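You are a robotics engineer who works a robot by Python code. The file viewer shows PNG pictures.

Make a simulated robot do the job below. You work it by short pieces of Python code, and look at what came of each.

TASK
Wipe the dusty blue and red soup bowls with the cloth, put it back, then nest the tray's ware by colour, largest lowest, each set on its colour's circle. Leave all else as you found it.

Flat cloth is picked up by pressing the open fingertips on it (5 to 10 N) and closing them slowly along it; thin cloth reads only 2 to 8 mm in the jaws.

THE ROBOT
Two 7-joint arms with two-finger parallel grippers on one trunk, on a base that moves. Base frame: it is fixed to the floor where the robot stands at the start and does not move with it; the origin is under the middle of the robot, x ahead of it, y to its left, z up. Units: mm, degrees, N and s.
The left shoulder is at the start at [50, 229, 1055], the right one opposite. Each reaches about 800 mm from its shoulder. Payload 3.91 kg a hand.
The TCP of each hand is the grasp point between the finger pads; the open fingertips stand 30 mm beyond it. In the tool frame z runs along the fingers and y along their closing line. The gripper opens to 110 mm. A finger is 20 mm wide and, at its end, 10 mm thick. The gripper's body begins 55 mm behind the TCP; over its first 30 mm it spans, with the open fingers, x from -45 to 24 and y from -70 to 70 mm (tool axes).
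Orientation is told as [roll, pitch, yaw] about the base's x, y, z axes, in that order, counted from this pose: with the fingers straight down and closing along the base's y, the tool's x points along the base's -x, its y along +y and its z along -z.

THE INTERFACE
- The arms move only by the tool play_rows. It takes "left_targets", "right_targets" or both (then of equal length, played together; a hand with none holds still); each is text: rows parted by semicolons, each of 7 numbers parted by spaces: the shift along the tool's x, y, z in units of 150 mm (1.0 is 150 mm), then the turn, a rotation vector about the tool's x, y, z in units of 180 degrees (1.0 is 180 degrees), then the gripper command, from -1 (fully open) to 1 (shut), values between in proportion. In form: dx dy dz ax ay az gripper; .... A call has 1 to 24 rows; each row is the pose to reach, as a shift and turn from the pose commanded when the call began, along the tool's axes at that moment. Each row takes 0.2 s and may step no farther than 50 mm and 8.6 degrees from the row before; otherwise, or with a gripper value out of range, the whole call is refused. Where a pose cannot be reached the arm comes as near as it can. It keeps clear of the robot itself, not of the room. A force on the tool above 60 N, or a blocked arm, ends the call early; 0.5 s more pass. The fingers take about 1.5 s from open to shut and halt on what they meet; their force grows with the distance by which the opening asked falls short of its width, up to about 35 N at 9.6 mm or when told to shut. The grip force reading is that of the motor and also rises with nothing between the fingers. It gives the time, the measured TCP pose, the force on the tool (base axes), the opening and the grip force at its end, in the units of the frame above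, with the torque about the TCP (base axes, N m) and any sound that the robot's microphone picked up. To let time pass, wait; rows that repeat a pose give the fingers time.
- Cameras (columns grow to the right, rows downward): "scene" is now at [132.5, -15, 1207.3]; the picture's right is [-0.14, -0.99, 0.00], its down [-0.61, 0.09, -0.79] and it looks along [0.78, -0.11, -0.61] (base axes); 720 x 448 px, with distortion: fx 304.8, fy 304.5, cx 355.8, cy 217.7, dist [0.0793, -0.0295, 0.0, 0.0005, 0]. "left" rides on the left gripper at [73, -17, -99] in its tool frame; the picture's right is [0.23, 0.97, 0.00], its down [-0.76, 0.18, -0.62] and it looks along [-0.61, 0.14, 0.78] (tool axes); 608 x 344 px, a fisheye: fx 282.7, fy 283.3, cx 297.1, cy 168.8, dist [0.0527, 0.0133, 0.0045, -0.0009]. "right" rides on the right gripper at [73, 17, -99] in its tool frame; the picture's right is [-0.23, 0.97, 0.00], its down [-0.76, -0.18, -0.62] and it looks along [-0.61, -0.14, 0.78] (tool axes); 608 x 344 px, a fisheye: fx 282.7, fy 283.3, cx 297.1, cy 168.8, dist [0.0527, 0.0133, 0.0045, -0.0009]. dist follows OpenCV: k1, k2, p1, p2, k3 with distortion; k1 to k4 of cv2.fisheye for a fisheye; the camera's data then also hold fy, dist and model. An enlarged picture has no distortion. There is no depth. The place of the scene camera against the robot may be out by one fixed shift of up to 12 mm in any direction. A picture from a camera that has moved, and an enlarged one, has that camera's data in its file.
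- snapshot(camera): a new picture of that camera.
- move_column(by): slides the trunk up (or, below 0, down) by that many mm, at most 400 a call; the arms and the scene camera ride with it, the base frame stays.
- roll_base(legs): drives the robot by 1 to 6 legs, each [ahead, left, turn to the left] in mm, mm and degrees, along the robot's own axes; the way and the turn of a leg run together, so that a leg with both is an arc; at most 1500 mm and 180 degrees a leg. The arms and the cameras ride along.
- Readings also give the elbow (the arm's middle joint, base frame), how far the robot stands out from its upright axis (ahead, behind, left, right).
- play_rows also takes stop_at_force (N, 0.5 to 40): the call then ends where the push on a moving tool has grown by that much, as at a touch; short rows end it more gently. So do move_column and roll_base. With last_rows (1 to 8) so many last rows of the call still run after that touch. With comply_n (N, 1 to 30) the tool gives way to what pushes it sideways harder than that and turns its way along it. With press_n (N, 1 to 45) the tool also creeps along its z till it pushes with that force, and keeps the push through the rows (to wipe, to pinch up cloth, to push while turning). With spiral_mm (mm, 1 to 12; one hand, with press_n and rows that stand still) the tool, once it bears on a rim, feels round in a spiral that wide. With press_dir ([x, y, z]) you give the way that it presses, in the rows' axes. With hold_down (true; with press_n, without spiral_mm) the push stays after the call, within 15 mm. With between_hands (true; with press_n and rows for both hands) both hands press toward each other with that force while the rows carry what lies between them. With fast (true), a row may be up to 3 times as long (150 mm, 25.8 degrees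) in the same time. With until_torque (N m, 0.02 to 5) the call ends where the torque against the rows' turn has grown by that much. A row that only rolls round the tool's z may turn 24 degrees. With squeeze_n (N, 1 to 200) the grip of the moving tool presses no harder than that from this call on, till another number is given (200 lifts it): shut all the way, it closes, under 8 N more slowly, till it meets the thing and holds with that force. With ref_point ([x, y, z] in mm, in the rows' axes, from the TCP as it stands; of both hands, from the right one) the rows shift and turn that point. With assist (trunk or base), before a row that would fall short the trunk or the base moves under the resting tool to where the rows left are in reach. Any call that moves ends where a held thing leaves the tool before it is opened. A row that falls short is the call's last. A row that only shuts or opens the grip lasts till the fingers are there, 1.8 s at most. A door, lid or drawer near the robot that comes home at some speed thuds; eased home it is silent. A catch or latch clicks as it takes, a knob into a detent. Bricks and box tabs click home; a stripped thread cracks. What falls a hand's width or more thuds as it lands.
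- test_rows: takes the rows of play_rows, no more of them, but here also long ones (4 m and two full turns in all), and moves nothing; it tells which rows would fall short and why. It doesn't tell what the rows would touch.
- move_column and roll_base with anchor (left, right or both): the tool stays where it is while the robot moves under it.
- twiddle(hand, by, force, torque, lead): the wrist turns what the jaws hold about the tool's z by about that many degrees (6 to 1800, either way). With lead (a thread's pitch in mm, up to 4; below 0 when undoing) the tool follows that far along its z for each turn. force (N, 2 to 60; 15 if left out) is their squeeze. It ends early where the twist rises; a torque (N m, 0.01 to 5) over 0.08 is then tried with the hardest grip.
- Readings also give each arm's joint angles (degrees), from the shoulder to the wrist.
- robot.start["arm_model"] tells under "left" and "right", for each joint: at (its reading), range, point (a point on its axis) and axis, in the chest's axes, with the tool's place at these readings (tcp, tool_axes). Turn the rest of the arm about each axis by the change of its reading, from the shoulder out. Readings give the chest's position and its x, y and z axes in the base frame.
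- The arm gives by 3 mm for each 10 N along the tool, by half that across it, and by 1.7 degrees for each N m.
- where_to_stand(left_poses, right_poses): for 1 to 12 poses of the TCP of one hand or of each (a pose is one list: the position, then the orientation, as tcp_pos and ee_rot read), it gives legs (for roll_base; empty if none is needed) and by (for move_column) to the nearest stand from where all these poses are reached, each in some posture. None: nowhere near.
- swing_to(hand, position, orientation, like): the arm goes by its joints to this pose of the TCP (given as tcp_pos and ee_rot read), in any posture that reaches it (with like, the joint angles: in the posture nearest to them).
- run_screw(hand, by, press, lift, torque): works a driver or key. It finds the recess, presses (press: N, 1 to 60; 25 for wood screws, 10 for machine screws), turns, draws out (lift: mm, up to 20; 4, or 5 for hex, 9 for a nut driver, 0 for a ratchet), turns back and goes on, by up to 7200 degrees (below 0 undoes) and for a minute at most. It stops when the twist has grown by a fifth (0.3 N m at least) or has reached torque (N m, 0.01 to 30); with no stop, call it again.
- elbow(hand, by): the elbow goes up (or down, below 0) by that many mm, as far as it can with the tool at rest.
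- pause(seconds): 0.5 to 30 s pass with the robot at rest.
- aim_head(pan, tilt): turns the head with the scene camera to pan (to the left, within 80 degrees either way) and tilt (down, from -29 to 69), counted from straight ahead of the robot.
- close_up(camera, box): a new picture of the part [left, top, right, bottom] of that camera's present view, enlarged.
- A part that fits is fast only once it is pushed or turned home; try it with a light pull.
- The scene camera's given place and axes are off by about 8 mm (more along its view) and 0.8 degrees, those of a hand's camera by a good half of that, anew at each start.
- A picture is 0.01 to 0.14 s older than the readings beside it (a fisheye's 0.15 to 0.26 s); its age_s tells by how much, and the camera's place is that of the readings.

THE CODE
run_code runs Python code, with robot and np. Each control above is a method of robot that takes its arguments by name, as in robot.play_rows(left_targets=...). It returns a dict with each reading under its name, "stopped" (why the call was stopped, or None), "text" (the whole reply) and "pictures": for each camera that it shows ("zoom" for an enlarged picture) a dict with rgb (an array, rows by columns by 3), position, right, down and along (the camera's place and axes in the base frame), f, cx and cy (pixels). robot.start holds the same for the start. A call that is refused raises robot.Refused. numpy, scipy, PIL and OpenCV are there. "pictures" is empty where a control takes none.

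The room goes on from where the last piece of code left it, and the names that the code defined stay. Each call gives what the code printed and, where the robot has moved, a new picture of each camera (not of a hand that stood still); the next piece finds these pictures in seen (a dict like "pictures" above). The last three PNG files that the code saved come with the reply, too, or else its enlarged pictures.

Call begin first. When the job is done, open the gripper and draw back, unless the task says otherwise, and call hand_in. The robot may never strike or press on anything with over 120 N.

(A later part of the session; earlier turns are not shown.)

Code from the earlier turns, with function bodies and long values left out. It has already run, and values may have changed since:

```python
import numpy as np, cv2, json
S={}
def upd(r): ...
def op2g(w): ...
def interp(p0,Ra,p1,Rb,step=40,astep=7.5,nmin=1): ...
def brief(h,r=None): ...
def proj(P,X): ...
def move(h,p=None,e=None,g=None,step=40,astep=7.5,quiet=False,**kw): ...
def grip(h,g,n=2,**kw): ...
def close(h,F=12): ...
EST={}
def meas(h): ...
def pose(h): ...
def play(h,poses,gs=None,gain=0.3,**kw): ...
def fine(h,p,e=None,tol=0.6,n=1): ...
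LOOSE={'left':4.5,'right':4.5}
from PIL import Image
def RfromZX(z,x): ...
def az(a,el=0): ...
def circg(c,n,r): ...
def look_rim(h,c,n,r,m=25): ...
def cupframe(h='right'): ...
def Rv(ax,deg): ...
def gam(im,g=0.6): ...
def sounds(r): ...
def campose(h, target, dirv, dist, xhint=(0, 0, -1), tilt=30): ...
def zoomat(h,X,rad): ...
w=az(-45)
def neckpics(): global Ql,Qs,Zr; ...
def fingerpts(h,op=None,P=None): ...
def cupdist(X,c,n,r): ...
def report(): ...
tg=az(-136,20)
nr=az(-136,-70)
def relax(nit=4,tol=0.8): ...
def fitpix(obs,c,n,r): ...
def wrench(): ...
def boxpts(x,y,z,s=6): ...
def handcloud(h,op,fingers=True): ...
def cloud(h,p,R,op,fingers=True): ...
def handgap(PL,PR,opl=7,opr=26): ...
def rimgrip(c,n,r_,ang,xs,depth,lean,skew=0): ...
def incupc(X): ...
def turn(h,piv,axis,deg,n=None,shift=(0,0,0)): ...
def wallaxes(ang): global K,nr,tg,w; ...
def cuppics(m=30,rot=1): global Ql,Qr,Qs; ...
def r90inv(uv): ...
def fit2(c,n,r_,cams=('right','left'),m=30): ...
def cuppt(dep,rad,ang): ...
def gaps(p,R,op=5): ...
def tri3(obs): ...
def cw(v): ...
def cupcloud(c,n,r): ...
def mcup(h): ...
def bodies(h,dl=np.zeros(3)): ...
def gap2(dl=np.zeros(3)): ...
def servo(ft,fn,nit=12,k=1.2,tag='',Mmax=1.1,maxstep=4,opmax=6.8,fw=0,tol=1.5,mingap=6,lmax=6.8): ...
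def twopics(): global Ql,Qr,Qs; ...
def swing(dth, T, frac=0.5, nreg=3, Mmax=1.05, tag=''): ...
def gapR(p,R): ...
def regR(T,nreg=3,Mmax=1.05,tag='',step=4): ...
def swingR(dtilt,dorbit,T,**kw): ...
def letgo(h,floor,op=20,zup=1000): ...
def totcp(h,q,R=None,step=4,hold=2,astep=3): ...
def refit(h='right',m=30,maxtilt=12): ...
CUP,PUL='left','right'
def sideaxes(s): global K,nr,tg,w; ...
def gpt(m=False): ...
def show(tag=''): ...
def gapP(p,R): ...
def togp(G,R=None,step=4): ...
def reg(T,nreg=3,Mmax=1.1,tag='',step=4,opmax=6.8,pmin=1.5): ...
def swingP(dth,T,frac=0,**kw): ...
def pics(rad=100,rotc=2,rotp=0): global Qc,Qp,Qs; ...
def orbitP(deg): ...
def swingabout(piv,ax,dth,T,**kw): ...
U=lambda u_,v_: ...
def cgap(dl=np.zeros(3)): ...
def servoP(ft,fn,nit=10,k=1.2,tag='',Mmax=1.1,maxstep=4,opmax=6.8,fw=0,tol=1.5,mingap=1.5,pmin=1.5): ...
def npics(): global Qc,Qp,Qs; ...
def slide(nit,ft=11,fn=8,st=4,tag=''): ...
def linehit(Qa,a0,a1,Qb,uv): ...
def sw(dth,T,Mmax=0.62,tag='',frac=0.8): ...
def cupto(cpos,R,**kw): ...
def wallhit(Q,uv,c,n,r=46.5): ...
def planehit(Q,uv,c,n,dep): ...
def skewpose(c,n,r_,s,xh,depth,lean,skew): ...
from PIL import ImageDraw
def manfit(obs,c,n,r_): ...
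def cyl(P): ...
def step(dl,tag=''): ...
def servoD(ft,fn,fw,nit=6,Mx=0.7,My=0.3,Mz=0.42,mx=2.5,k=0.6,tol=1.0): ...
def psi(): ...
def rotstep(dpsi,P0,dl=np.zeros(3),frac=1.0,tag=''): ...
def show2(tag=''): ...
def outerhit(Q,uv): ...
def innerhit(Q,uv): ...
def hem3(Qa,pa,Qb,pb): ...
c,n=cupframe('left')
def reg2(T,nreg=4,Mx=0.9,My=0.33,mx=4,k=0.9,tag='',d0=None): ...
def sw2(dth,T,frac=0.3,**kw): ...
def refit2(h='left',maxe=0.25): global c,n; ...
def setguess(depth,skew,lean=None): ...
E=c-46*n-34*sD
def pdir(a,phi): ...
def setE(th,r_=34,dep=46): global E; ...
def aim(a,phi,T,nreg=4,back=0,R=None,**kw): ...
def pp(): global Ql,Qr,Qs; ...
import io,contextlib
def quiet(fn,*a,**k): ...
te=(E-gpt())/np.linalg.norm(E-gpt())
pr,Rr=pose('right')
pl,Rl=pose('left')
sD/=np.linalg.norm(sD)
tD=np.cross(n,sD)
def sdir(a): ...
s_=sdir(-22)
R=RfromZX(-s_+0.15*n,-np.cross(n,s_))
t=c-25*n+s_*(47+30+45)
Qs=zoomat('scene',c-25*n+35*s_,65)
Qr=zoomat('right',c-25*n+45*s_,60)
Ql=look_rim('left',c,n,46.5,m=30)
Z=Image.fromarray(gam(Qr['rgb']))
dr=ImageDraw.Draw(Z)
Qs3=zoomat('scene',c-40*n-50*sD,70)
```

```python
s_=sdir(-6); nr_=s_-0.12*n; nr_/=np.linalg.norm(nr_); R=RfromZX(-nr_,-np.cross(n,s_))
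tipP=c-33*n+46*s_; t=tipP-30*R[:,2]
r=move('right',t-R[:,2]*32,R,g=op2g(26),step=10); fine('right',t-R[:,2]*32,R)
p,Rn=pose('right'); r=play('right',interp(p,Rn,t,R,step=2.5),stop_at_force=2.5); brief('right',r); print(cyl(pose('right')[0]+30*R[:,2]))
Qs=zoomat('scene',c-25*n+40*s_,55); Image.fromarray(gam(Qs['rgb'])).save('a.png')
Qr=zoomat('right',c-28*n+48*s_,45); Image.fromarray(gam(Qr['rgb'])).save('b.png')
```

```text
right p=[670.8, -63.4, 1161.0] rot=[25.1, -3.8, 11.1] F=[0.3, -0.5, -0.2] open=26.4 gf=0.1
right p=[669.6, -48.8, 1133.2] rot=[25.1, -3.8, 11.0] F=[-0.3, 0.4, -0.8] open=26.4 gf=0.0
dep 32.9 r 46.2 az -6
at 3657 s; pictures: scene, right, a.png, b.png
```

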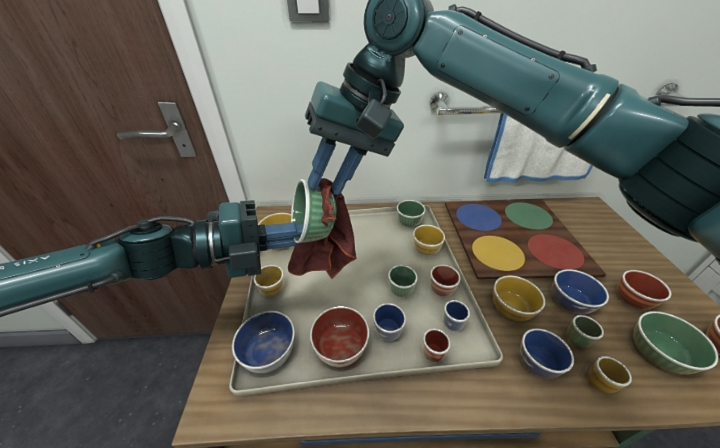

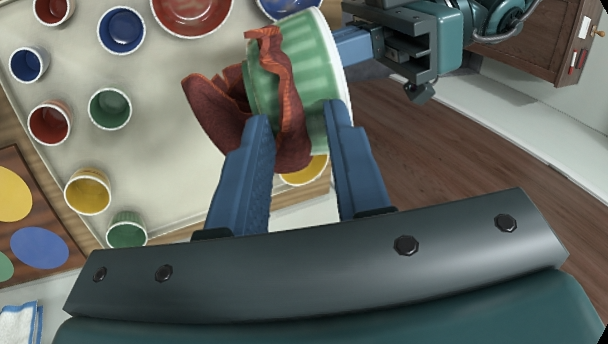

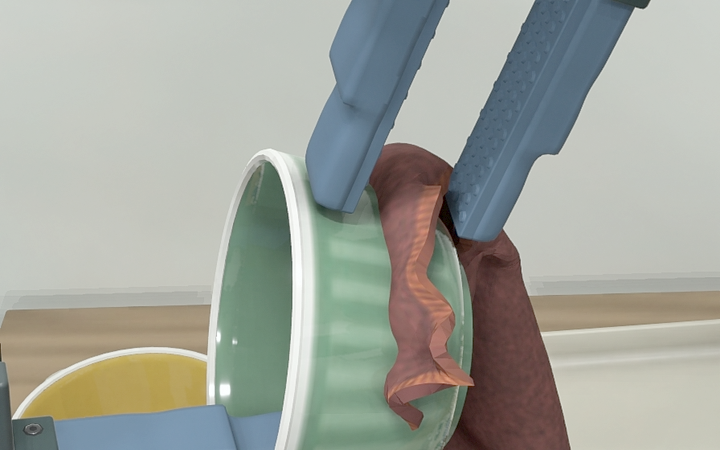

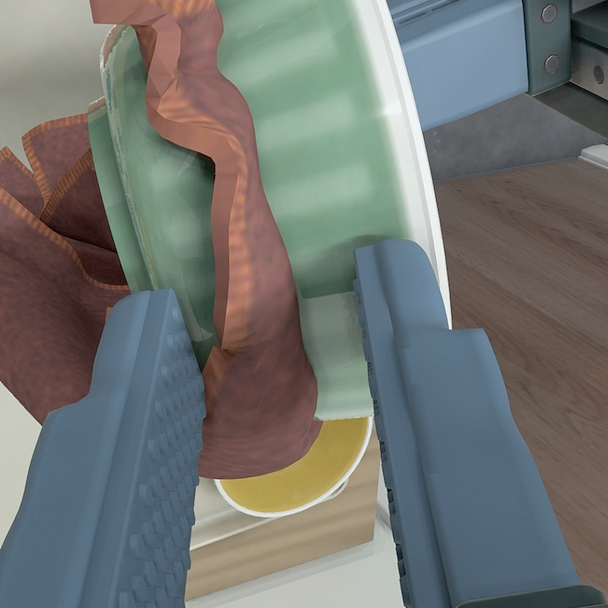

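```python
p,R=pose('right'); gs=list(np.linspace(op2g(26),op2g(6),6)); play('right',[(p,R)]*6,gs,gain=0); close('right',200)
LOOSE['left']=60; LOOSE['right']=60; GP=np.array([0,0,30.]); sideaxes(s_)
f,M=show('start')
for i in range(12):
    dl=tg*3+nr*np.clip((3-f@nr)*0.4,-0.7,1.0)+w*np.clip((0-f@w)*0.4,-1,1)
    f,M=step(dl)
    if abs(M[0])>1.1 or S['left_opening']>6.0 or S['right_opening']<1.2: print('limit'); break
def pp():
    global Qs,Qr,Ql
    c,n=cupframe(CUP); Qs=zoomat('scene',c-15*n+25*sD,75); Image.fromarray(gam(Qs['rgb'])).save('a.png')
    Qr=zoomat(PUL,gpt()+pose(PUL)[1][:,2]*10,60); Image.fromarray(gam(Qr['rgb'])).save('b.png')
    Ql=look_rim(CUP,c,n,46.5,m=30); Image.fromarray(gam(np.ascontiguousarray(np.rot90(Ql['rgb'],1)))).save('c.png')
pp()
```

```text
right p=[669.1, -47.9, 1132.9] rot=[25.0, -3.5, 11.0] F=[0.3, -0.2, -0.3] open=2.3 gf=34.6
start ft 0.5 fn -0.4 fw 0.2 M [-0.02  0.03 -0.03] op cup 2.7 pul 2.3 gf 35 gap 3 G-K t 17 n 3 w -1 L 17
 dep 30.1 r 46.7 az -7 cg 1.9 ft 1.4 fn 0.2 fw 0.3 M [-0.09  0.03 -0.06] op cup 2.7 pul 2.3 gf 35 gap 2 G-K t 19 n 4 w -0 L 19
 dep 26.3 r 47.9 az -6 cg 2.6 ft 2.3 fn 2.1 fw 0.4 M [-0.14  0.02 -0.05] op cup 2.7 pul 2.3 gf 35 gap 3 G-K t 23 n 4 w -0 L 23
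 dep 24.8 r 48.5 az -8 cg 2.6 ft 3.5 fn 2.5 fw 0.0 M [-0.26 -0.02 -0.02] op cup 2.7 pul 2.3 gf 35 gap 3 G-K t 25 n 4 w -2 L 25
 dep 22.1 r 49.3 az -7 cg 3.1 ft 4.3 fn 3.0 fw -0.3 M [-0.34  0.01 -0.01] op cup 2.7 pul 2.3 gf 35 gap 4 G-K t 27 n 5 w -1 L 28
 dep 20.4 r 50.2 az -6 cg 3.4 ft 5.6 fn 3.3 fw -0.9 M [-0.39 -0.02 -0.  ] op cup 2.7 pul 2.4 gf 35 gap 4 G-K t 29 n 5 w -0 L 30
 dep 17.5 r 51.7 az -6 cg 4.4 ft 6.7 fn 3.0 fw -0.3 M [-0.49 -0.    0.03] op cup 2.7 pul 2.4 gf 35 gap 4 G-K t 32 n 6 w 0 L 33
 dep 15.9 r 51.2 az -6 cg 3.6 ft 8.1 fn 3.4 fw -0.3 M [-0.6  -0.01 -0.07] op cup 2.7 pul 2.4 gf 35 gap 4 G-K t 34 n 6 w 0 L 34
 dep 14.6 r 51.8 az -6 cg 5.2 ft 9.1 fn 3.2 fw -0.5 M [-0.68 -0.   -0.02] op cup 2.8 pul 2.4 gf 35 gap 6 G-K t 35 n 6 w -0 L 36
 dep 10.9 r 52.0 az -6 cg 4.0 ft 10.6 fn 3.3 fw -0.3 M [-0.79 -0.01 -0.05] op cup 2.8 pul 2.6 gf 35 gap 5 G-K t 39 n 5 w -0 L 39
 dep 8.7 r 52.3 az -5 cg 4.0 ft 12.2 fn 3.0 fw -0.1 M [-0.93 -0.01 -0.03] op cup 2.8 pul 2.5 gf 35 gap 4 G-K t 41 n 5 w 1 L 41
 dep 6.2 r 53.6 az -5 cg 4.3 ft 13.3 fn 2.7 fw 0.0 M [-1.06 -0.03 -0.07] op cup 2.8 pul 2.7 gf 35 gap 5 G-K t 44 n 6 w 1 L 44
 dep 3.5 r 51.9 az -5 cg 1.8 ft 14.9 fn 3.0 fw 0.4 M [-1.09 -0.03 -0.11] op cup 3.0 pul 2.7 gf 36 gap 2 G-K t 46 n 4 w 1 L 46
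at 3682 s; pictures: scene, right, left, a.png, b.png, c.png
```

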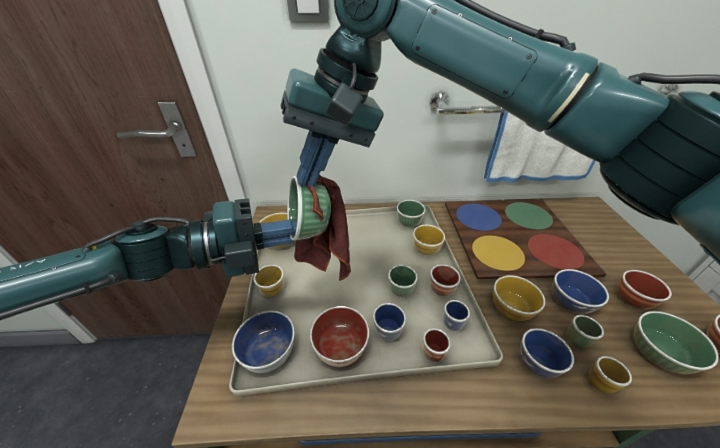

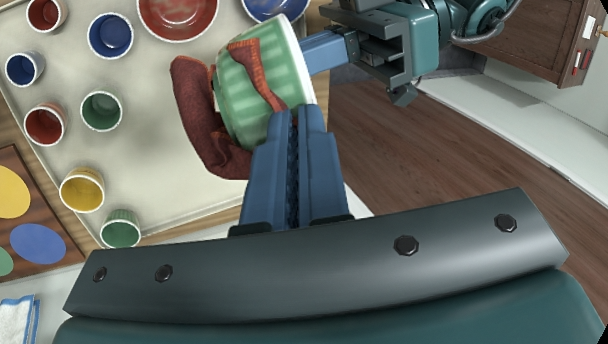

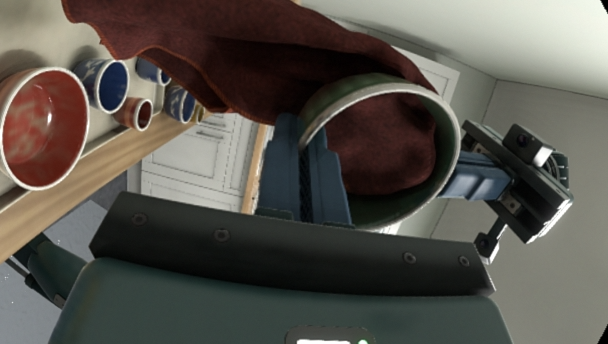

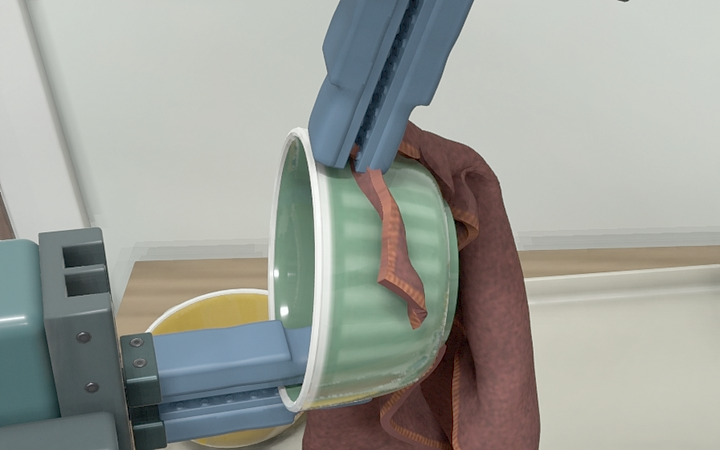

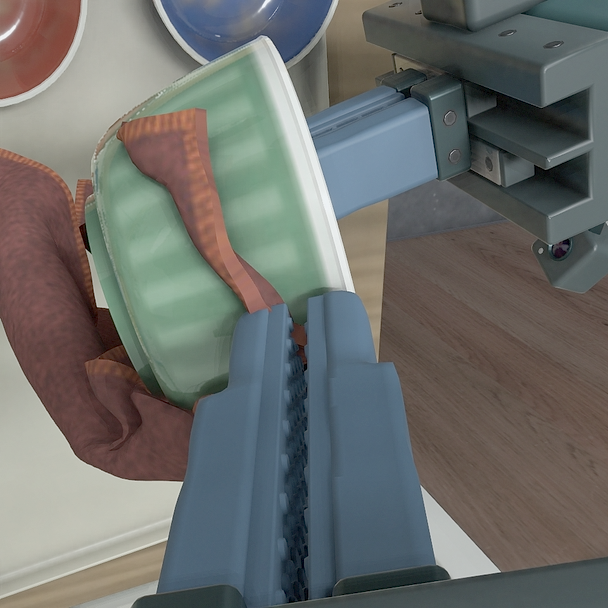

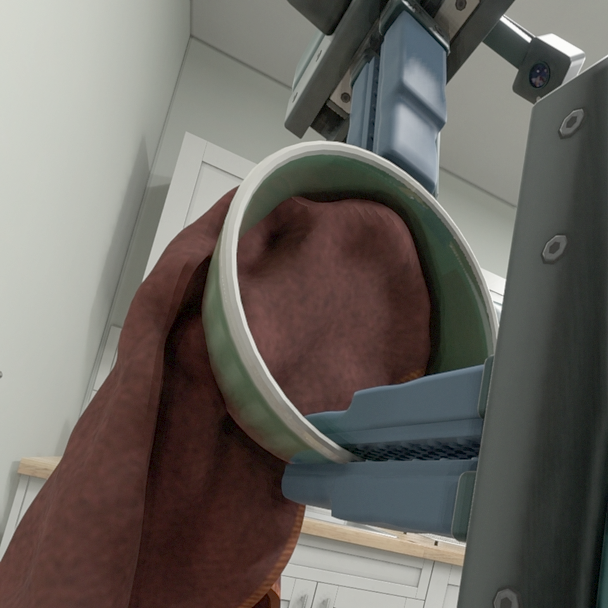

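```python
for i in range(9):
    dl=tg*2.5+nr*np.clip((9-f@nr)*0.5,-0.7,1.8)+w*np.clip((0-f@w)*0.4,-1,1)
    f,M=step(dl)
    if abs(M[0])>1.6 or S['left_opening']>6.0 or S['right_opening']<1.2: print('limit'); break
pp()
```

```text
dep 2.5 r 53.3 az -6 cg 4.2 ft 15.2 fn 4.7 fw -0.1 M [-1.11 -0.06 -0.13] op cup 3.1 pul 2.8 gf 35 gap 5 G-K t 47 n 5 w 0 L 48
 dep 1.1 r 55.0 az -6 cg 3.9 ft 16.5 fn 5.9 fw -0.2 M [-1.14 -0.   -0.09] op cup 3.6 pul 2.8 gf 35 gap 4 G-K t 49 n 6 w 0 L 50
 dep -1.1 r 56.2 az -6 cg 3.8 ft 17.6 fn 7.7 fw -0.3 M [-1.2  -0.06 -0.1 ] op cup 3.8 pul 2.9 gf 35 gap 4 G-K t 51 n 7 w -0 L 52
 dep -2.9 r 56.6 az -5 cg 3.6 ft 18.4 fn 8.0 fw -0.1 M [-1.19 -0.08 -0.13] op cup 4.2 pul 3.1 gf 35 gap 4 G-K t 53 n 7 w 1 L 54
 dep -5.5 r 57.1 az -5 cg 2.1 ft 19.6 fn 9.4 fw -0.3 M [-1.26 -0.07 -0.09] op cup 4.5 pul 3.1 gf 35 gap 2 G-K t 56 n 7 w 1 L 56
 dep -6.7 r 58.4 az -6 cg 3.1 ft 19.8 fn 10.0 fw -0.1 M [-1.28 -0.06 -0.12] op cup 4.7 pul 3.1 gf 34 gap 3 G-K t 57 n 8 w 0 L 58
 dep -8.5 r 57.4 az -6 cg 2.6 ft 20.5 fn 9.7 fw 0.2 M [-1.28 -0.09 -0.2 ] op cup 5.5 pul 3.1 gf 35 gap 3 G-K t 59 n 7 w 0 L 59
 dep -10.9 r 57.0 az -5 cg 1.9 ft 21.1 fn 10.2 fw 0.3 M [-1.25 -0.12 -0.2 ] op cup 6.2 pul 3.0 gf 36 gap 2 G-K t 61 n 6 w 1 L 61
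limit
at 3695 s; pictures: scene, right, left, a.png, b.png, c.png
```

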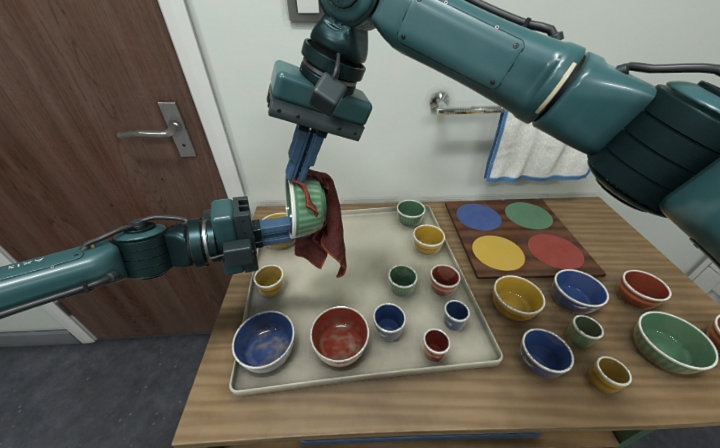

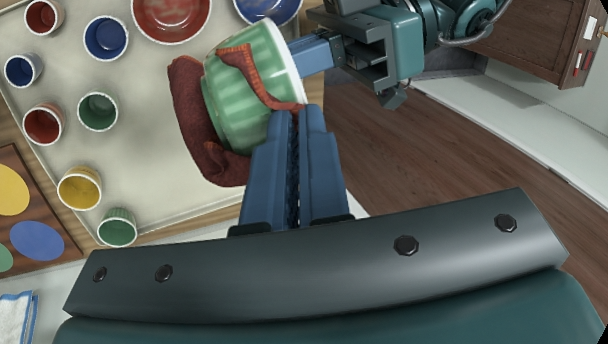

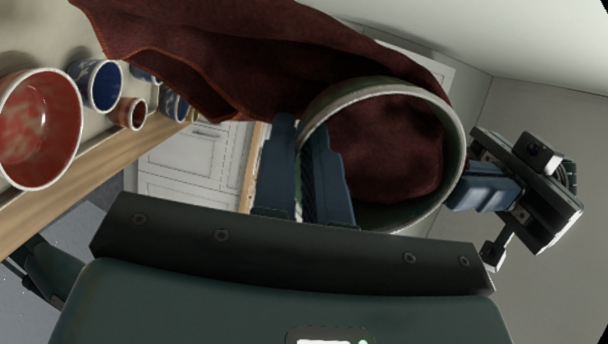

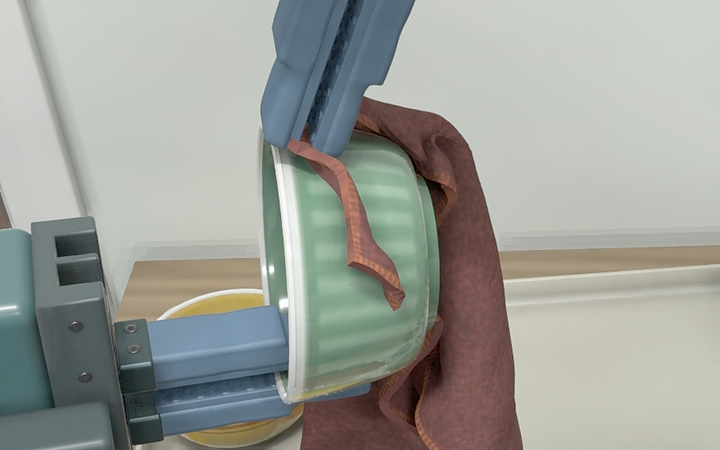

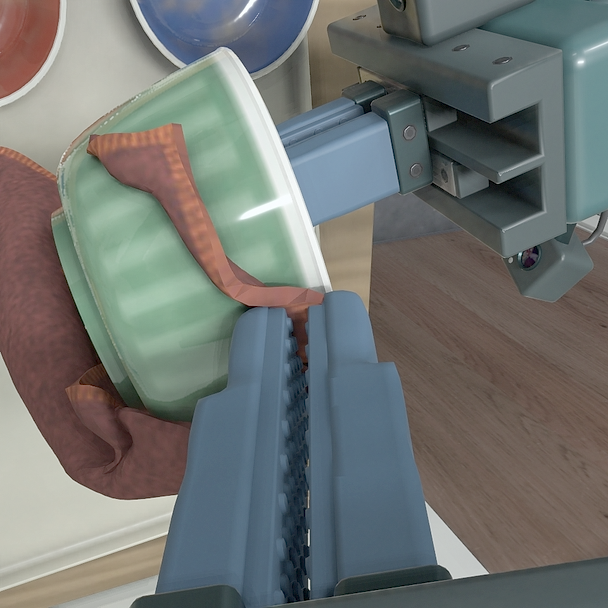

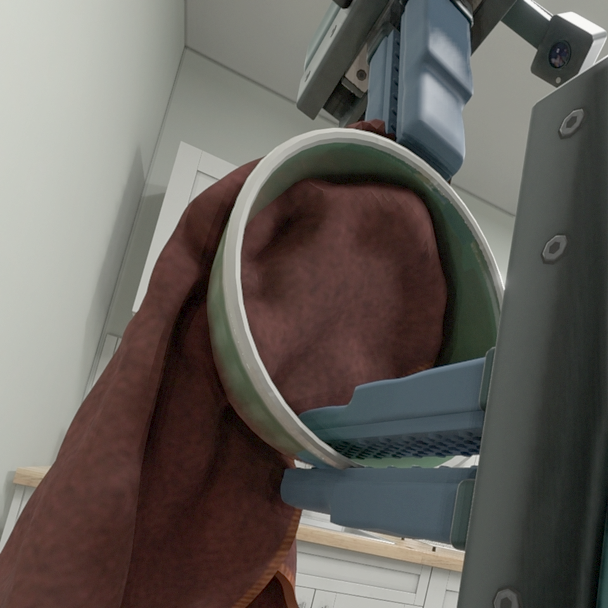

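```python
kw=dict(nit=5,tol=1.0,k=1.0,mx=3.5,Mx=1.45,My=0.45,Mz=0.62)
for tgt_ in [(19,9,5.5),(19,9,-5.5),(19,2,0),(20,18,0),(20,16,5),(20,16,-5),(20,8,0)]:
    quiet(servoD,*tgt_,**kw)
pp()
```

```text
dep -11.5 r 57.1 az 1 cg 1.9 ft 19.3 fn 9.0 fw 5.2 M [-1.13 -0.04 -0.55] op cup 6.1 pul 3.2 gf 35 gap 3 G-K t 62 n 6 w 7 L 62
 dep -10.6 r 55.9 az -9 cg 2.0 ft 18.6 fn 8.8 fw -4.5 M [-1.19 -0.08  0.17] op cup 5.6 pul 3.1 gf 35 gap 3 G-K t 61 n 5 w -3 L 61
limit
 dep -15.8 r 51.7 az -5 cg 0.1 ft 17.8 fn 1.9 fw 0.2 M [-1.26 -0.12 -0.15] op cup 6.9 pul 2.7 gf 35 gap 1 G-K t 65 n 0 w 1 L 65
limit
 dep -14.6 r 53.1 az -6 cg 1.2 ft 18.4 fn 5.3 fw -0.0 M [-1.17 -0.05 -0.17] op cup 6.9 pul 2.7 gf 35 gap 1 G-K t 64 n 2 w 0 L 64
limit
 dep -14.7 r 55.6 az -3 cg 1.2 ft 19.5 fn 9.1 fw 0.9 M [-1.13 -0.08 -0.18] op cup 6.8 pul 2.7 gf 35 gap 2 G-K t 65 n 4 w 3 L 65
limit
 dep -10.8 r 61.0 az -11 cg 2.5 ft 21.4 fn 15.0 fw -5.4 M [-1.12 -0.07  0.22] op cup 5.5 pul 3.0 gf 36 gap 3 G-K t 62 n 10 w -5 L 63
limit
 dep -11.9 r 55.8 az -5 cg 2.1 ft 19.5 fn 7.5 fw -0.1 M [-1.25 -0.03 -0.1 ] op cup 5.4 pul 2.9 gf 35 gap 3 G-K t 62 n 5 w 1 L 62
at 3736 s; pictures: scene, a.png, b.png, c.png
```

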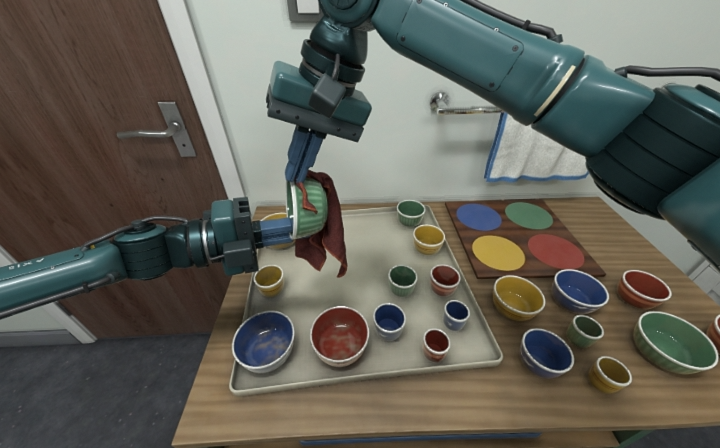

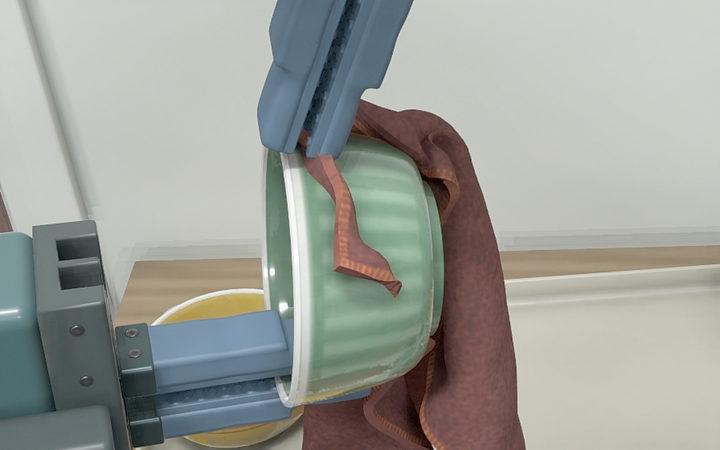

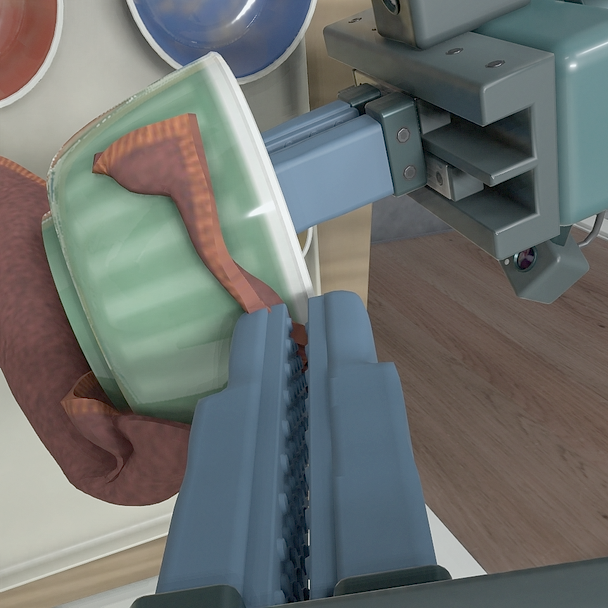

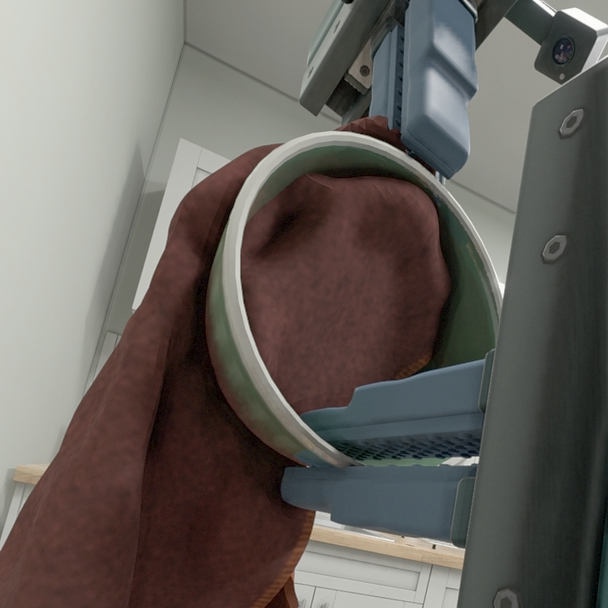

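```python
def wig(A=6,cyc=3,dl=np.zeros(3)):
    p,R=pose(PUL); seq=[1,1,0,-1,-1,0]*cyc+[0]; seq=[0.5]+seq
    r=play(PUL,[(p+w*A*s+dl*min(1,(i+1)/len(seq)*2),R) for i,s in enumerate(seq)],gain=0)
    if r['stopped'] or 'out of reach' in r['text']: print('STOP/SHORT',r['text'][:200])
    return show(cyl(gpt(True))+' cg %.1f'%cgap())
f,M=show()
for i in range(8):
    dl=tg*np.clip((20-f@tg)*1.0,-2,3.5)+nr*np.clip((10-f@nr)*0.5,-1.5,1.5)+w*np.clip(-f@w*0.5,-2,2)
    if S['left_opening']>6.0: dl-=tg*max(0,dl@tg+0.5)
    f,M=wig(6,3,dl)
    if S['right_opening']<1.2 or np.linalg.norm(f)<3: break
pp()
```

```text
ft 19.4 fn 8.0 fw -0.0 M [-1.24 -0.1  -0.12] op cup 5.4 pul 2.9 gf 35 gap 3 G-K t 62 n 5 w 1 L 62
dep -12.4 r 56.9 az -6 cg 2.1 ft 19.7 fn 9.3 fw -0.7 M [-1.16 -0.06 -0.1 ] op cup 5.4 pul 2.9 gf 35 gap 2 G-K t 63 n 6 w 0 L 63
dep -12.2 r 57.1 az -5 cg 2.9 ft 19.9 fn 9.8 fw 0.0 M [-1.15 -0.08 -0.15] op cup 5.3 pul 2.9 gf 35 gap 3 G-K t 62 n 6 w 1 L 63
dep -12.2 r 57.1 az -5 cg 3.2 ft 20.2 fn 9.4 fw -0.7 M [-1.23 -0.09 -0.11] op cup 5.0 pul 2.9 gf 35 gap 4 G-K t 62 n 6 w 1 L 63
dep -12.4 r 57.2 az -5 cg 2.9 ft 20.0 fn 9.5 fw 0.2 M [-1.2  -0.09 -0.21] op cup 4.9 pul 2.9 gf 35 gap 3 G-K t 63 n 6 w 1 L 63
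dep -13.0 r 57.7 az -5 cg 3.2 ft 20.1 fn 9.7 fw 0.3 M [-1.2  -0.15 -0.14] op cup 5.1 pul 2.9 gf 35 gap 3 G-K t 63 n 6 w 1 L 64
dep -13.0 r 57.8 az -5 cg 3.3 ft 20.7 fn 10.5 fw 0.3 M [-1.18 -0.07 -0.19] op cup 4.7 pul 2.9 gf 35 gap 4 G-K t 63 n 7 w 1 L 64
dep -12.7 r 57.8 az -5 cg 3.5 ft 19.8 fn 9.7 fw -0.4 M [-1.18 -0.06 -0.16] op cup 4.6 pul 2.9 gf 35 gap 4 G-K t 63 n 7 w 0 L 64
dep -12.8 r 58.0 az -6 cg 3.8 ft 19.8 fn 9.4 fw -0.7 M [-1.19 -0.1  -0.15] op cup 4.6 pul 2.8 gf 35 gap 4 G-K t 63 n 7 w -1 L 63
at 3780 s; pictures: scene, a.png, b.png, c.png
```

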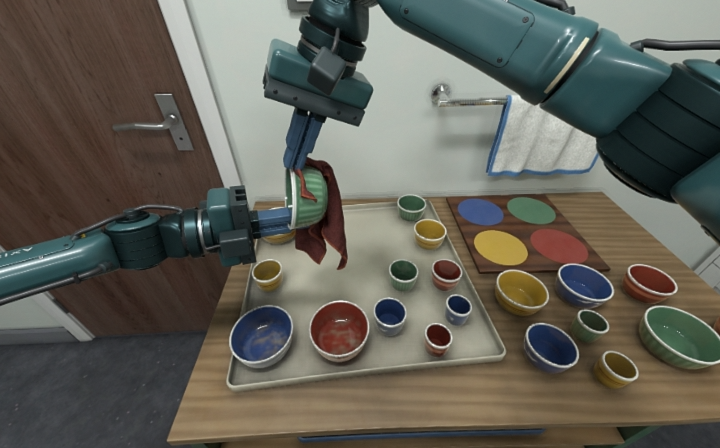

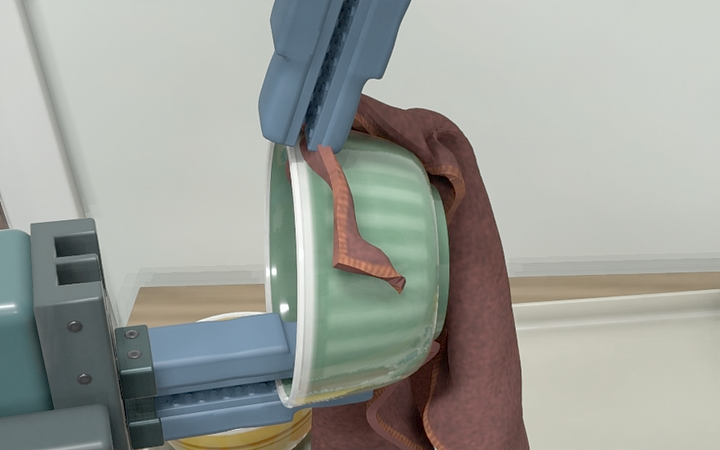

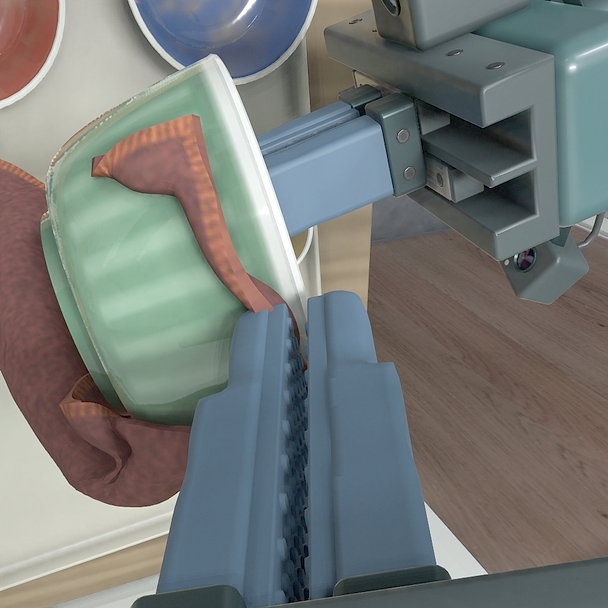

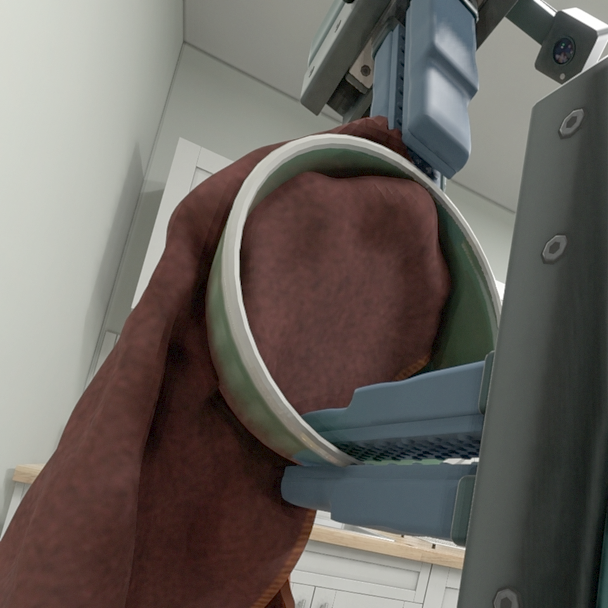

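```python
for i in range(9):
    dl=tg*(2.5 if S['left_opening']<5.7 else 0)+nr*np.clip((11-f@nr)*0.5,-1.5,1.5)+w*np.clip(-f@w*0.5,-2,2)
    f,M=wig(9,3,dl)
    if S['right_opening']<1.2 or np.linalg.norm(f)<3: break
pp()
```

```text
dep -14.5 r 59.8 az -5 cg 5.1 ft 19.7 fn 10.0 fw -1.6 M [-1.13 -0.06  0.08] op cup 5.0 pul 2.8 gf 35 gap 5 G-K t 65 n 8 w 0 L 66
dep -16.3 r 59.5 az -4 cg 2.9 ft 20.7 fn 11.0 fw -0.9 M [-1.19 -0.1   0.03] op cup 5.4 pul 2.9 gf 35 gap 3 G-K t 67 n 8 w 2 L 68
dep -18.9 r 58.5 az -3 cg 1.7 ft 21.0 fn 11.0 fw -1.6 M [-1.18 -0.09  0.06] op cup 5.5 pul 2.9 gf 35 gap 2 G-K t 69 n 6 w 3 L 70
dep -21.5 r 58.7 az -3 cg 2.5 ft 22.5 fn 11.8 fw -0.2 M [-1.23 -0.07 -0.09] op cup 6.1 pul 2.9 gf 35 gap 3 G-K t 72 n 6 w 3 L 72
dep -20.8 r 59.2 az -2 cg 2.7 ft 22.8 fn 11.5 fw -1.1 M [-1.25 -0.04 -0.  ] op cup 6.2 pul 2.9 gf 35 gap 3 G-K t 71 n 6 w 4 L 72
dep -21.6 r 59.3 az -2 cg 2.8 ft 22.7 fn 12.4 fw 0.2 M [-1.18 -0.08 -0.1 ] op cup 6.1 pul 2.9 gf 34 gap 3 G-K t 72 n 7 w 4 L 72
dep -20.9 r 58.0 az -3 cg 1.6 ft 21.8 fn 11.7 fw -0.3 M [-1.22 -0.12 -0.06] op cup 6.0 pul 2.9 gf 35 gap 2 G-K t 71 n 5 w 3 L 71
dep -20.3 r 58.9 az -3 cg 3.3 ft 21.4 fn 10.5 fw -0.2 M [-1.18 -0.06 -0.08] op cup 6.3 pul 2.9 gf 35 gap 4 G-K t 71 n 6 w 3 L 71
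dep -20.6 r 58.9 az -3 cg 3.5 ft 22.0 fn 10.6 fw -0.1 M [-1.23 -0.14 -0.08] op cup 6.2 pul 2.8 gf 35 gap 4 G-K t 71 n 6 w 3 L 71
at 3829 s; pictures: scene, right, a.png, b.png, c.png
```

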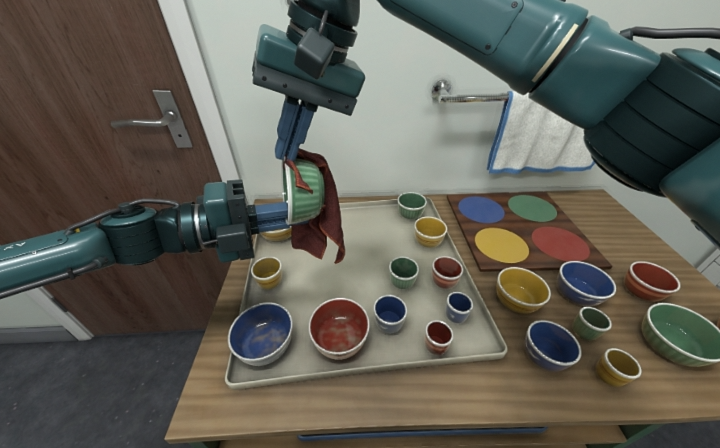

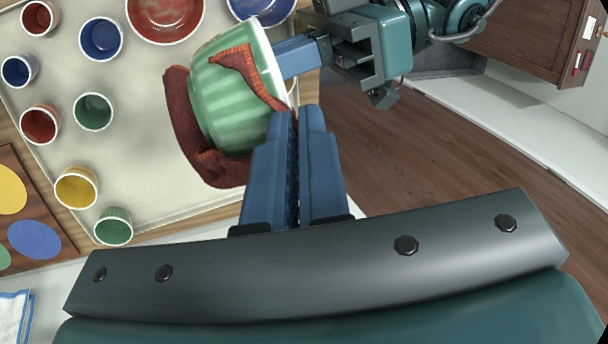

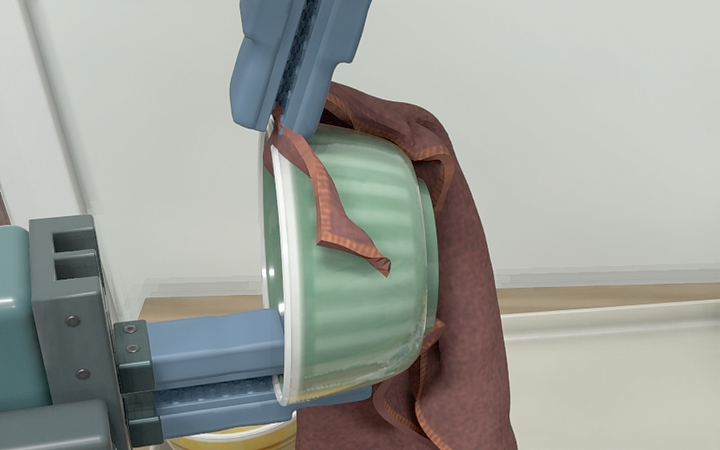

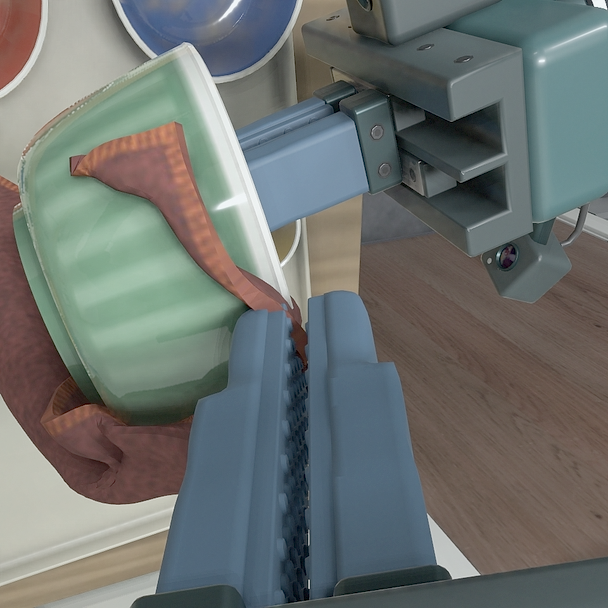

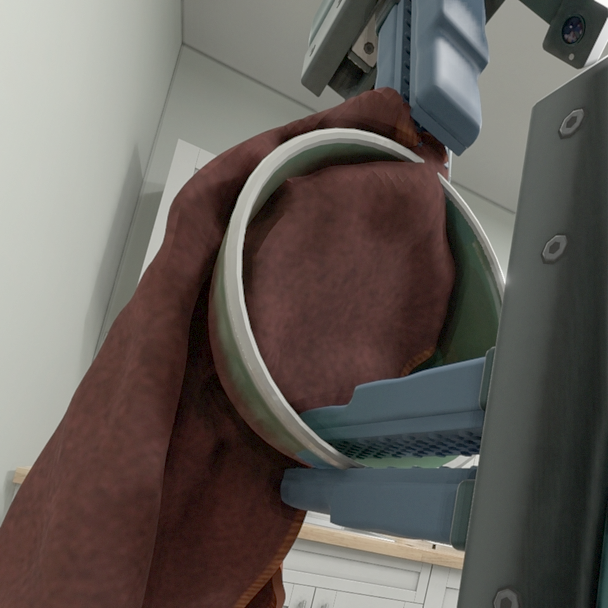

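```python
def wig2(A=9,B=18,C=0,cyc=2,dl=np.zeros(3),ph=0):
    p,R=pose(PUL); G=gpt(); N=10*cyc; ps=[]
    for i in range(1,N+1):
        a=2*np.pi*i/10; R1=Rv(R[:,2],B*np.sin(a+ph)*min(1,i/2,(N-i)/2))@R; G1=G+w*A*np.sin(a)+nr*C*np.sin(2*a)+dl*min(1,i/N*2); ps.append((G1-R1@GP,R1))
    ps+=[ps[-1]]
    r=play(PUL,ps,gain=0)
    if r['stopped'] or 'out of reach' in r['text']: print('STOP/SHORT',r['text'][:200])
    return show(cyl(gpt(True))+' cg %.1f'%cgap())
for i in range(8):
    dl=tg*(2.0 if S['left_opening']<6.5 else 0)+nr*np.clip((11-f@nr)*0.5,-1.5,1.5)+w*np.clip(-f@w*0.5,-2,2)
    f,M=wig2(11,13,2.5,2,dl,ph=np.pi*(i%2))
    if S['right_opening']<1.2 or np.linalg.norm(f)<3: break
pp()
```

```text
dep -22.3 r 58.7 az -3 cg 1.4 ft 22.9 fn 12.0 fw 0.3 M [-1.2  -0.18 -0.19] op cup 5.3 pul 2.6 gf 35 gap 3 G-K t 73 n 6 w 4 L 73
dep -24.7 r 58.8 az -2 cg 1.3 ft 23.3 fn 11.9 fw 0.8 M [-1.2  -0.16 -0.2 ] op cup 5.6 pul 2.6 gf 35 gap 1 G-K t 75 n 5 w 4 L 75
dep -26.5 r 57.9 az -3 cg 2.3 ft 23.9 fn 11.6 fw -0.2 M [-1.22 -0.17 -0.16] op cup 6.1 pul 2.7 gf 35 gap 1 G-K t 77 n 4 w 3 L 77
dep -28.5 r 59.0 az -2 cg 4.3 ft 24.1 fn 11.9 fw 0.5 M [-1.15 -0.13 -0.2 ] op cup 6.7 pul 2.7 gf 35 gap 4 G-K t 79 n 5 w 4 L 79
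dep -28.1 r 59.5 az -2 cg 3.8 ft 24.3 fn 11.6 fw 0.6 M [-1.21 -0.16 -0.24] op cup 6.4 pul 2.6 gf 35 gap 4 G-K t 78 n 5 w 4 L 79
dep -30.2 r 59.0 az -2 cg 5.8 ft 24.3 fn 11.6 fw -1.1 M [-1.19 -0.11 -0.08] op cup 6.8 pul 2.1 gf 35 gap 5 G-K t 80 n 4 w 4 L 81
dep -30.1 r 59.0 az -2 cg 5.5 ft 23.7 fn 10.9 fw -0.9 M [-1.2  -0.1  -0.07] op cup 6.7 pul 1.8 gf 35 gap 4 G-K t 80 n 4 w 4 L 80
dep -31.6 r 57.6 az -2 cg 6.7 ft 23.5 fn 10.4 fw -0.1 M [-1.22 -0.11 -0.13] op cup 6.8 pul 1.6 gf 35 gap 6 G-K t 82 n 3 w 4 L 82
at 3874 s; pictures: scene, right, a.png, b.png, c.png
```

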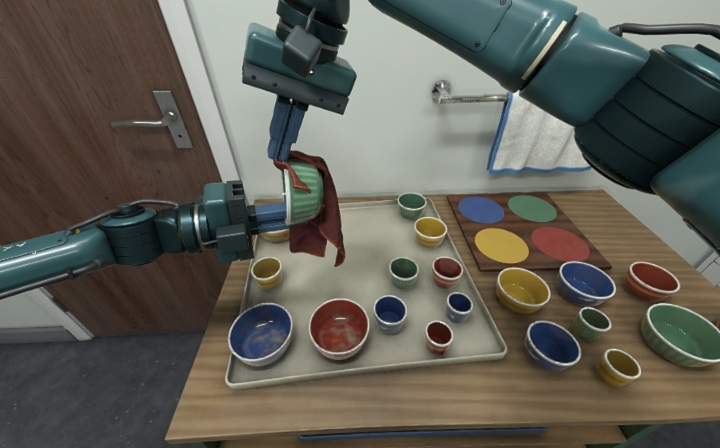

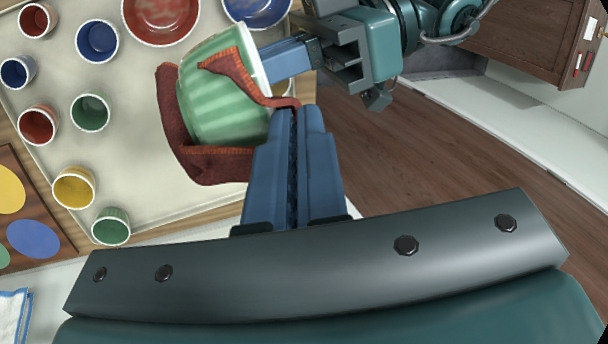

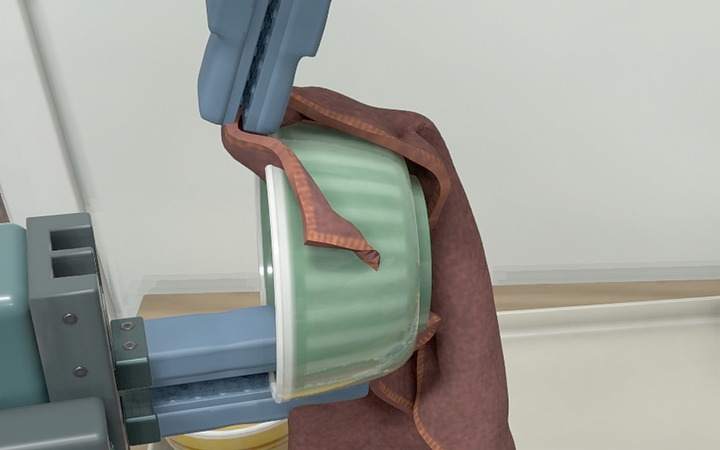

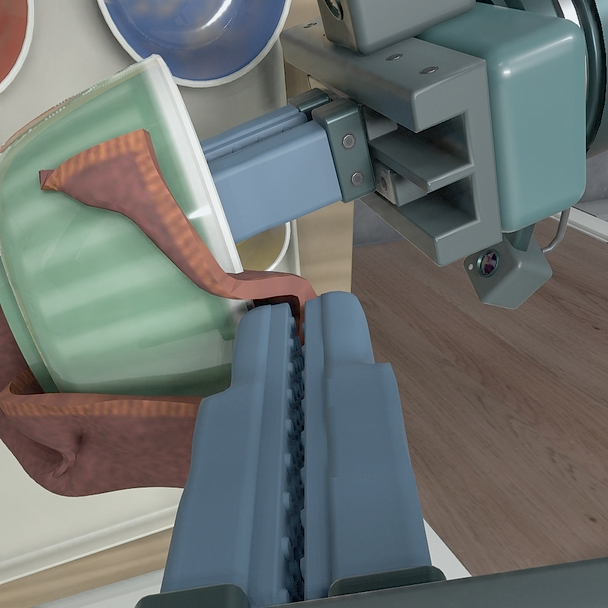

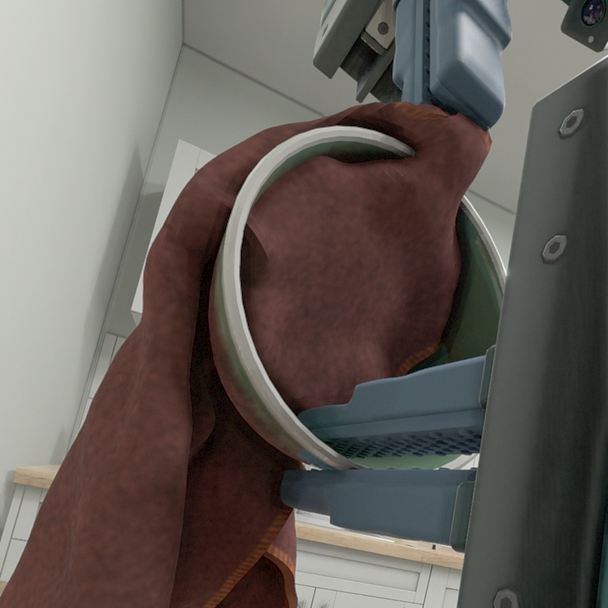

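```python
for i in range(7):
    dl=-nr*3+tg*np.clip((14-f@tg)*0.5,-2.5,1.5)+w*np.clip(-f@w*0.5,-2,2)
    if cgap(dl)<1.0: dl=dl+tg*1.5
    f,M=step(dl)
    if S['right_opening']<1.0: break
pp()
```

```text
dep -30.3 r 54.9 az -3 cg 8.0 ft 21.8 fn 8.1 fw -0.0 M [-1.21 -0.1  -0.16] op cup 6.8 pul 1.6 gf 35 gap 7 G-K t 80 n 0 w 3 L 80
 dep -28.5 r 54.7 az -2 cg 5.0 ft 20.0 fn 5.4 fw 0.1 M [-1.18 -0.1  -0.11] op cup 6.7 pul 1.6 gf 35 gap 4 G-K t 78 n 1 w 4 L 78
 dep -27.8 r 52.1 az -1 cg 5.7 ft 18.5 fn 3.8 fw -0.0 M [-1.13 -0.08 -0.07] op cup 6.7 pul 1.5 gf 35 gap 5 G-K t 77 n -2 w 4 L 77
 dep -25.4 r 51.0 az -1 cg 4.7 ft 16.8 fn 2.0 fw 0.1 M [-1.12 -0.09 -0.17] op cup 6.1 pul 1.5 gf 35 gap 4 G-K t 74 n -3 w 4 L 74
 dep -26.7 r 47.9 az -2 cg 6.0 ft 15.7 fn -1.2 fw 0.1 M [-1.19 -0.09 -0.13] op cup 6.1 pul 1.5 gf 35 gap 5 G-K t 75 n -6 w 3 L 75
 dep -25.9 r 46.8 az -1 cg 5.7 ft 14.5 fn -3.5 fw 0.1 M [-1.22 -0.1  -0.12] op cup 6.1 pul 1.5 gf 35 gap 4 G-K t 74 n -7 w 4 L 74
 dep -26.2 r 44.8 az -0 cg 5.5 ft 14.5 fn -5.6 fw 0.7 M [-1.26 -0.11 -0.16] op cup 6.3 pul 1.5 gf 35 gap 4 G-K t 74 n -9 w 5 L 75
at 3885 s; pictures: scene, right, left, a.png, b.png, c.png
```

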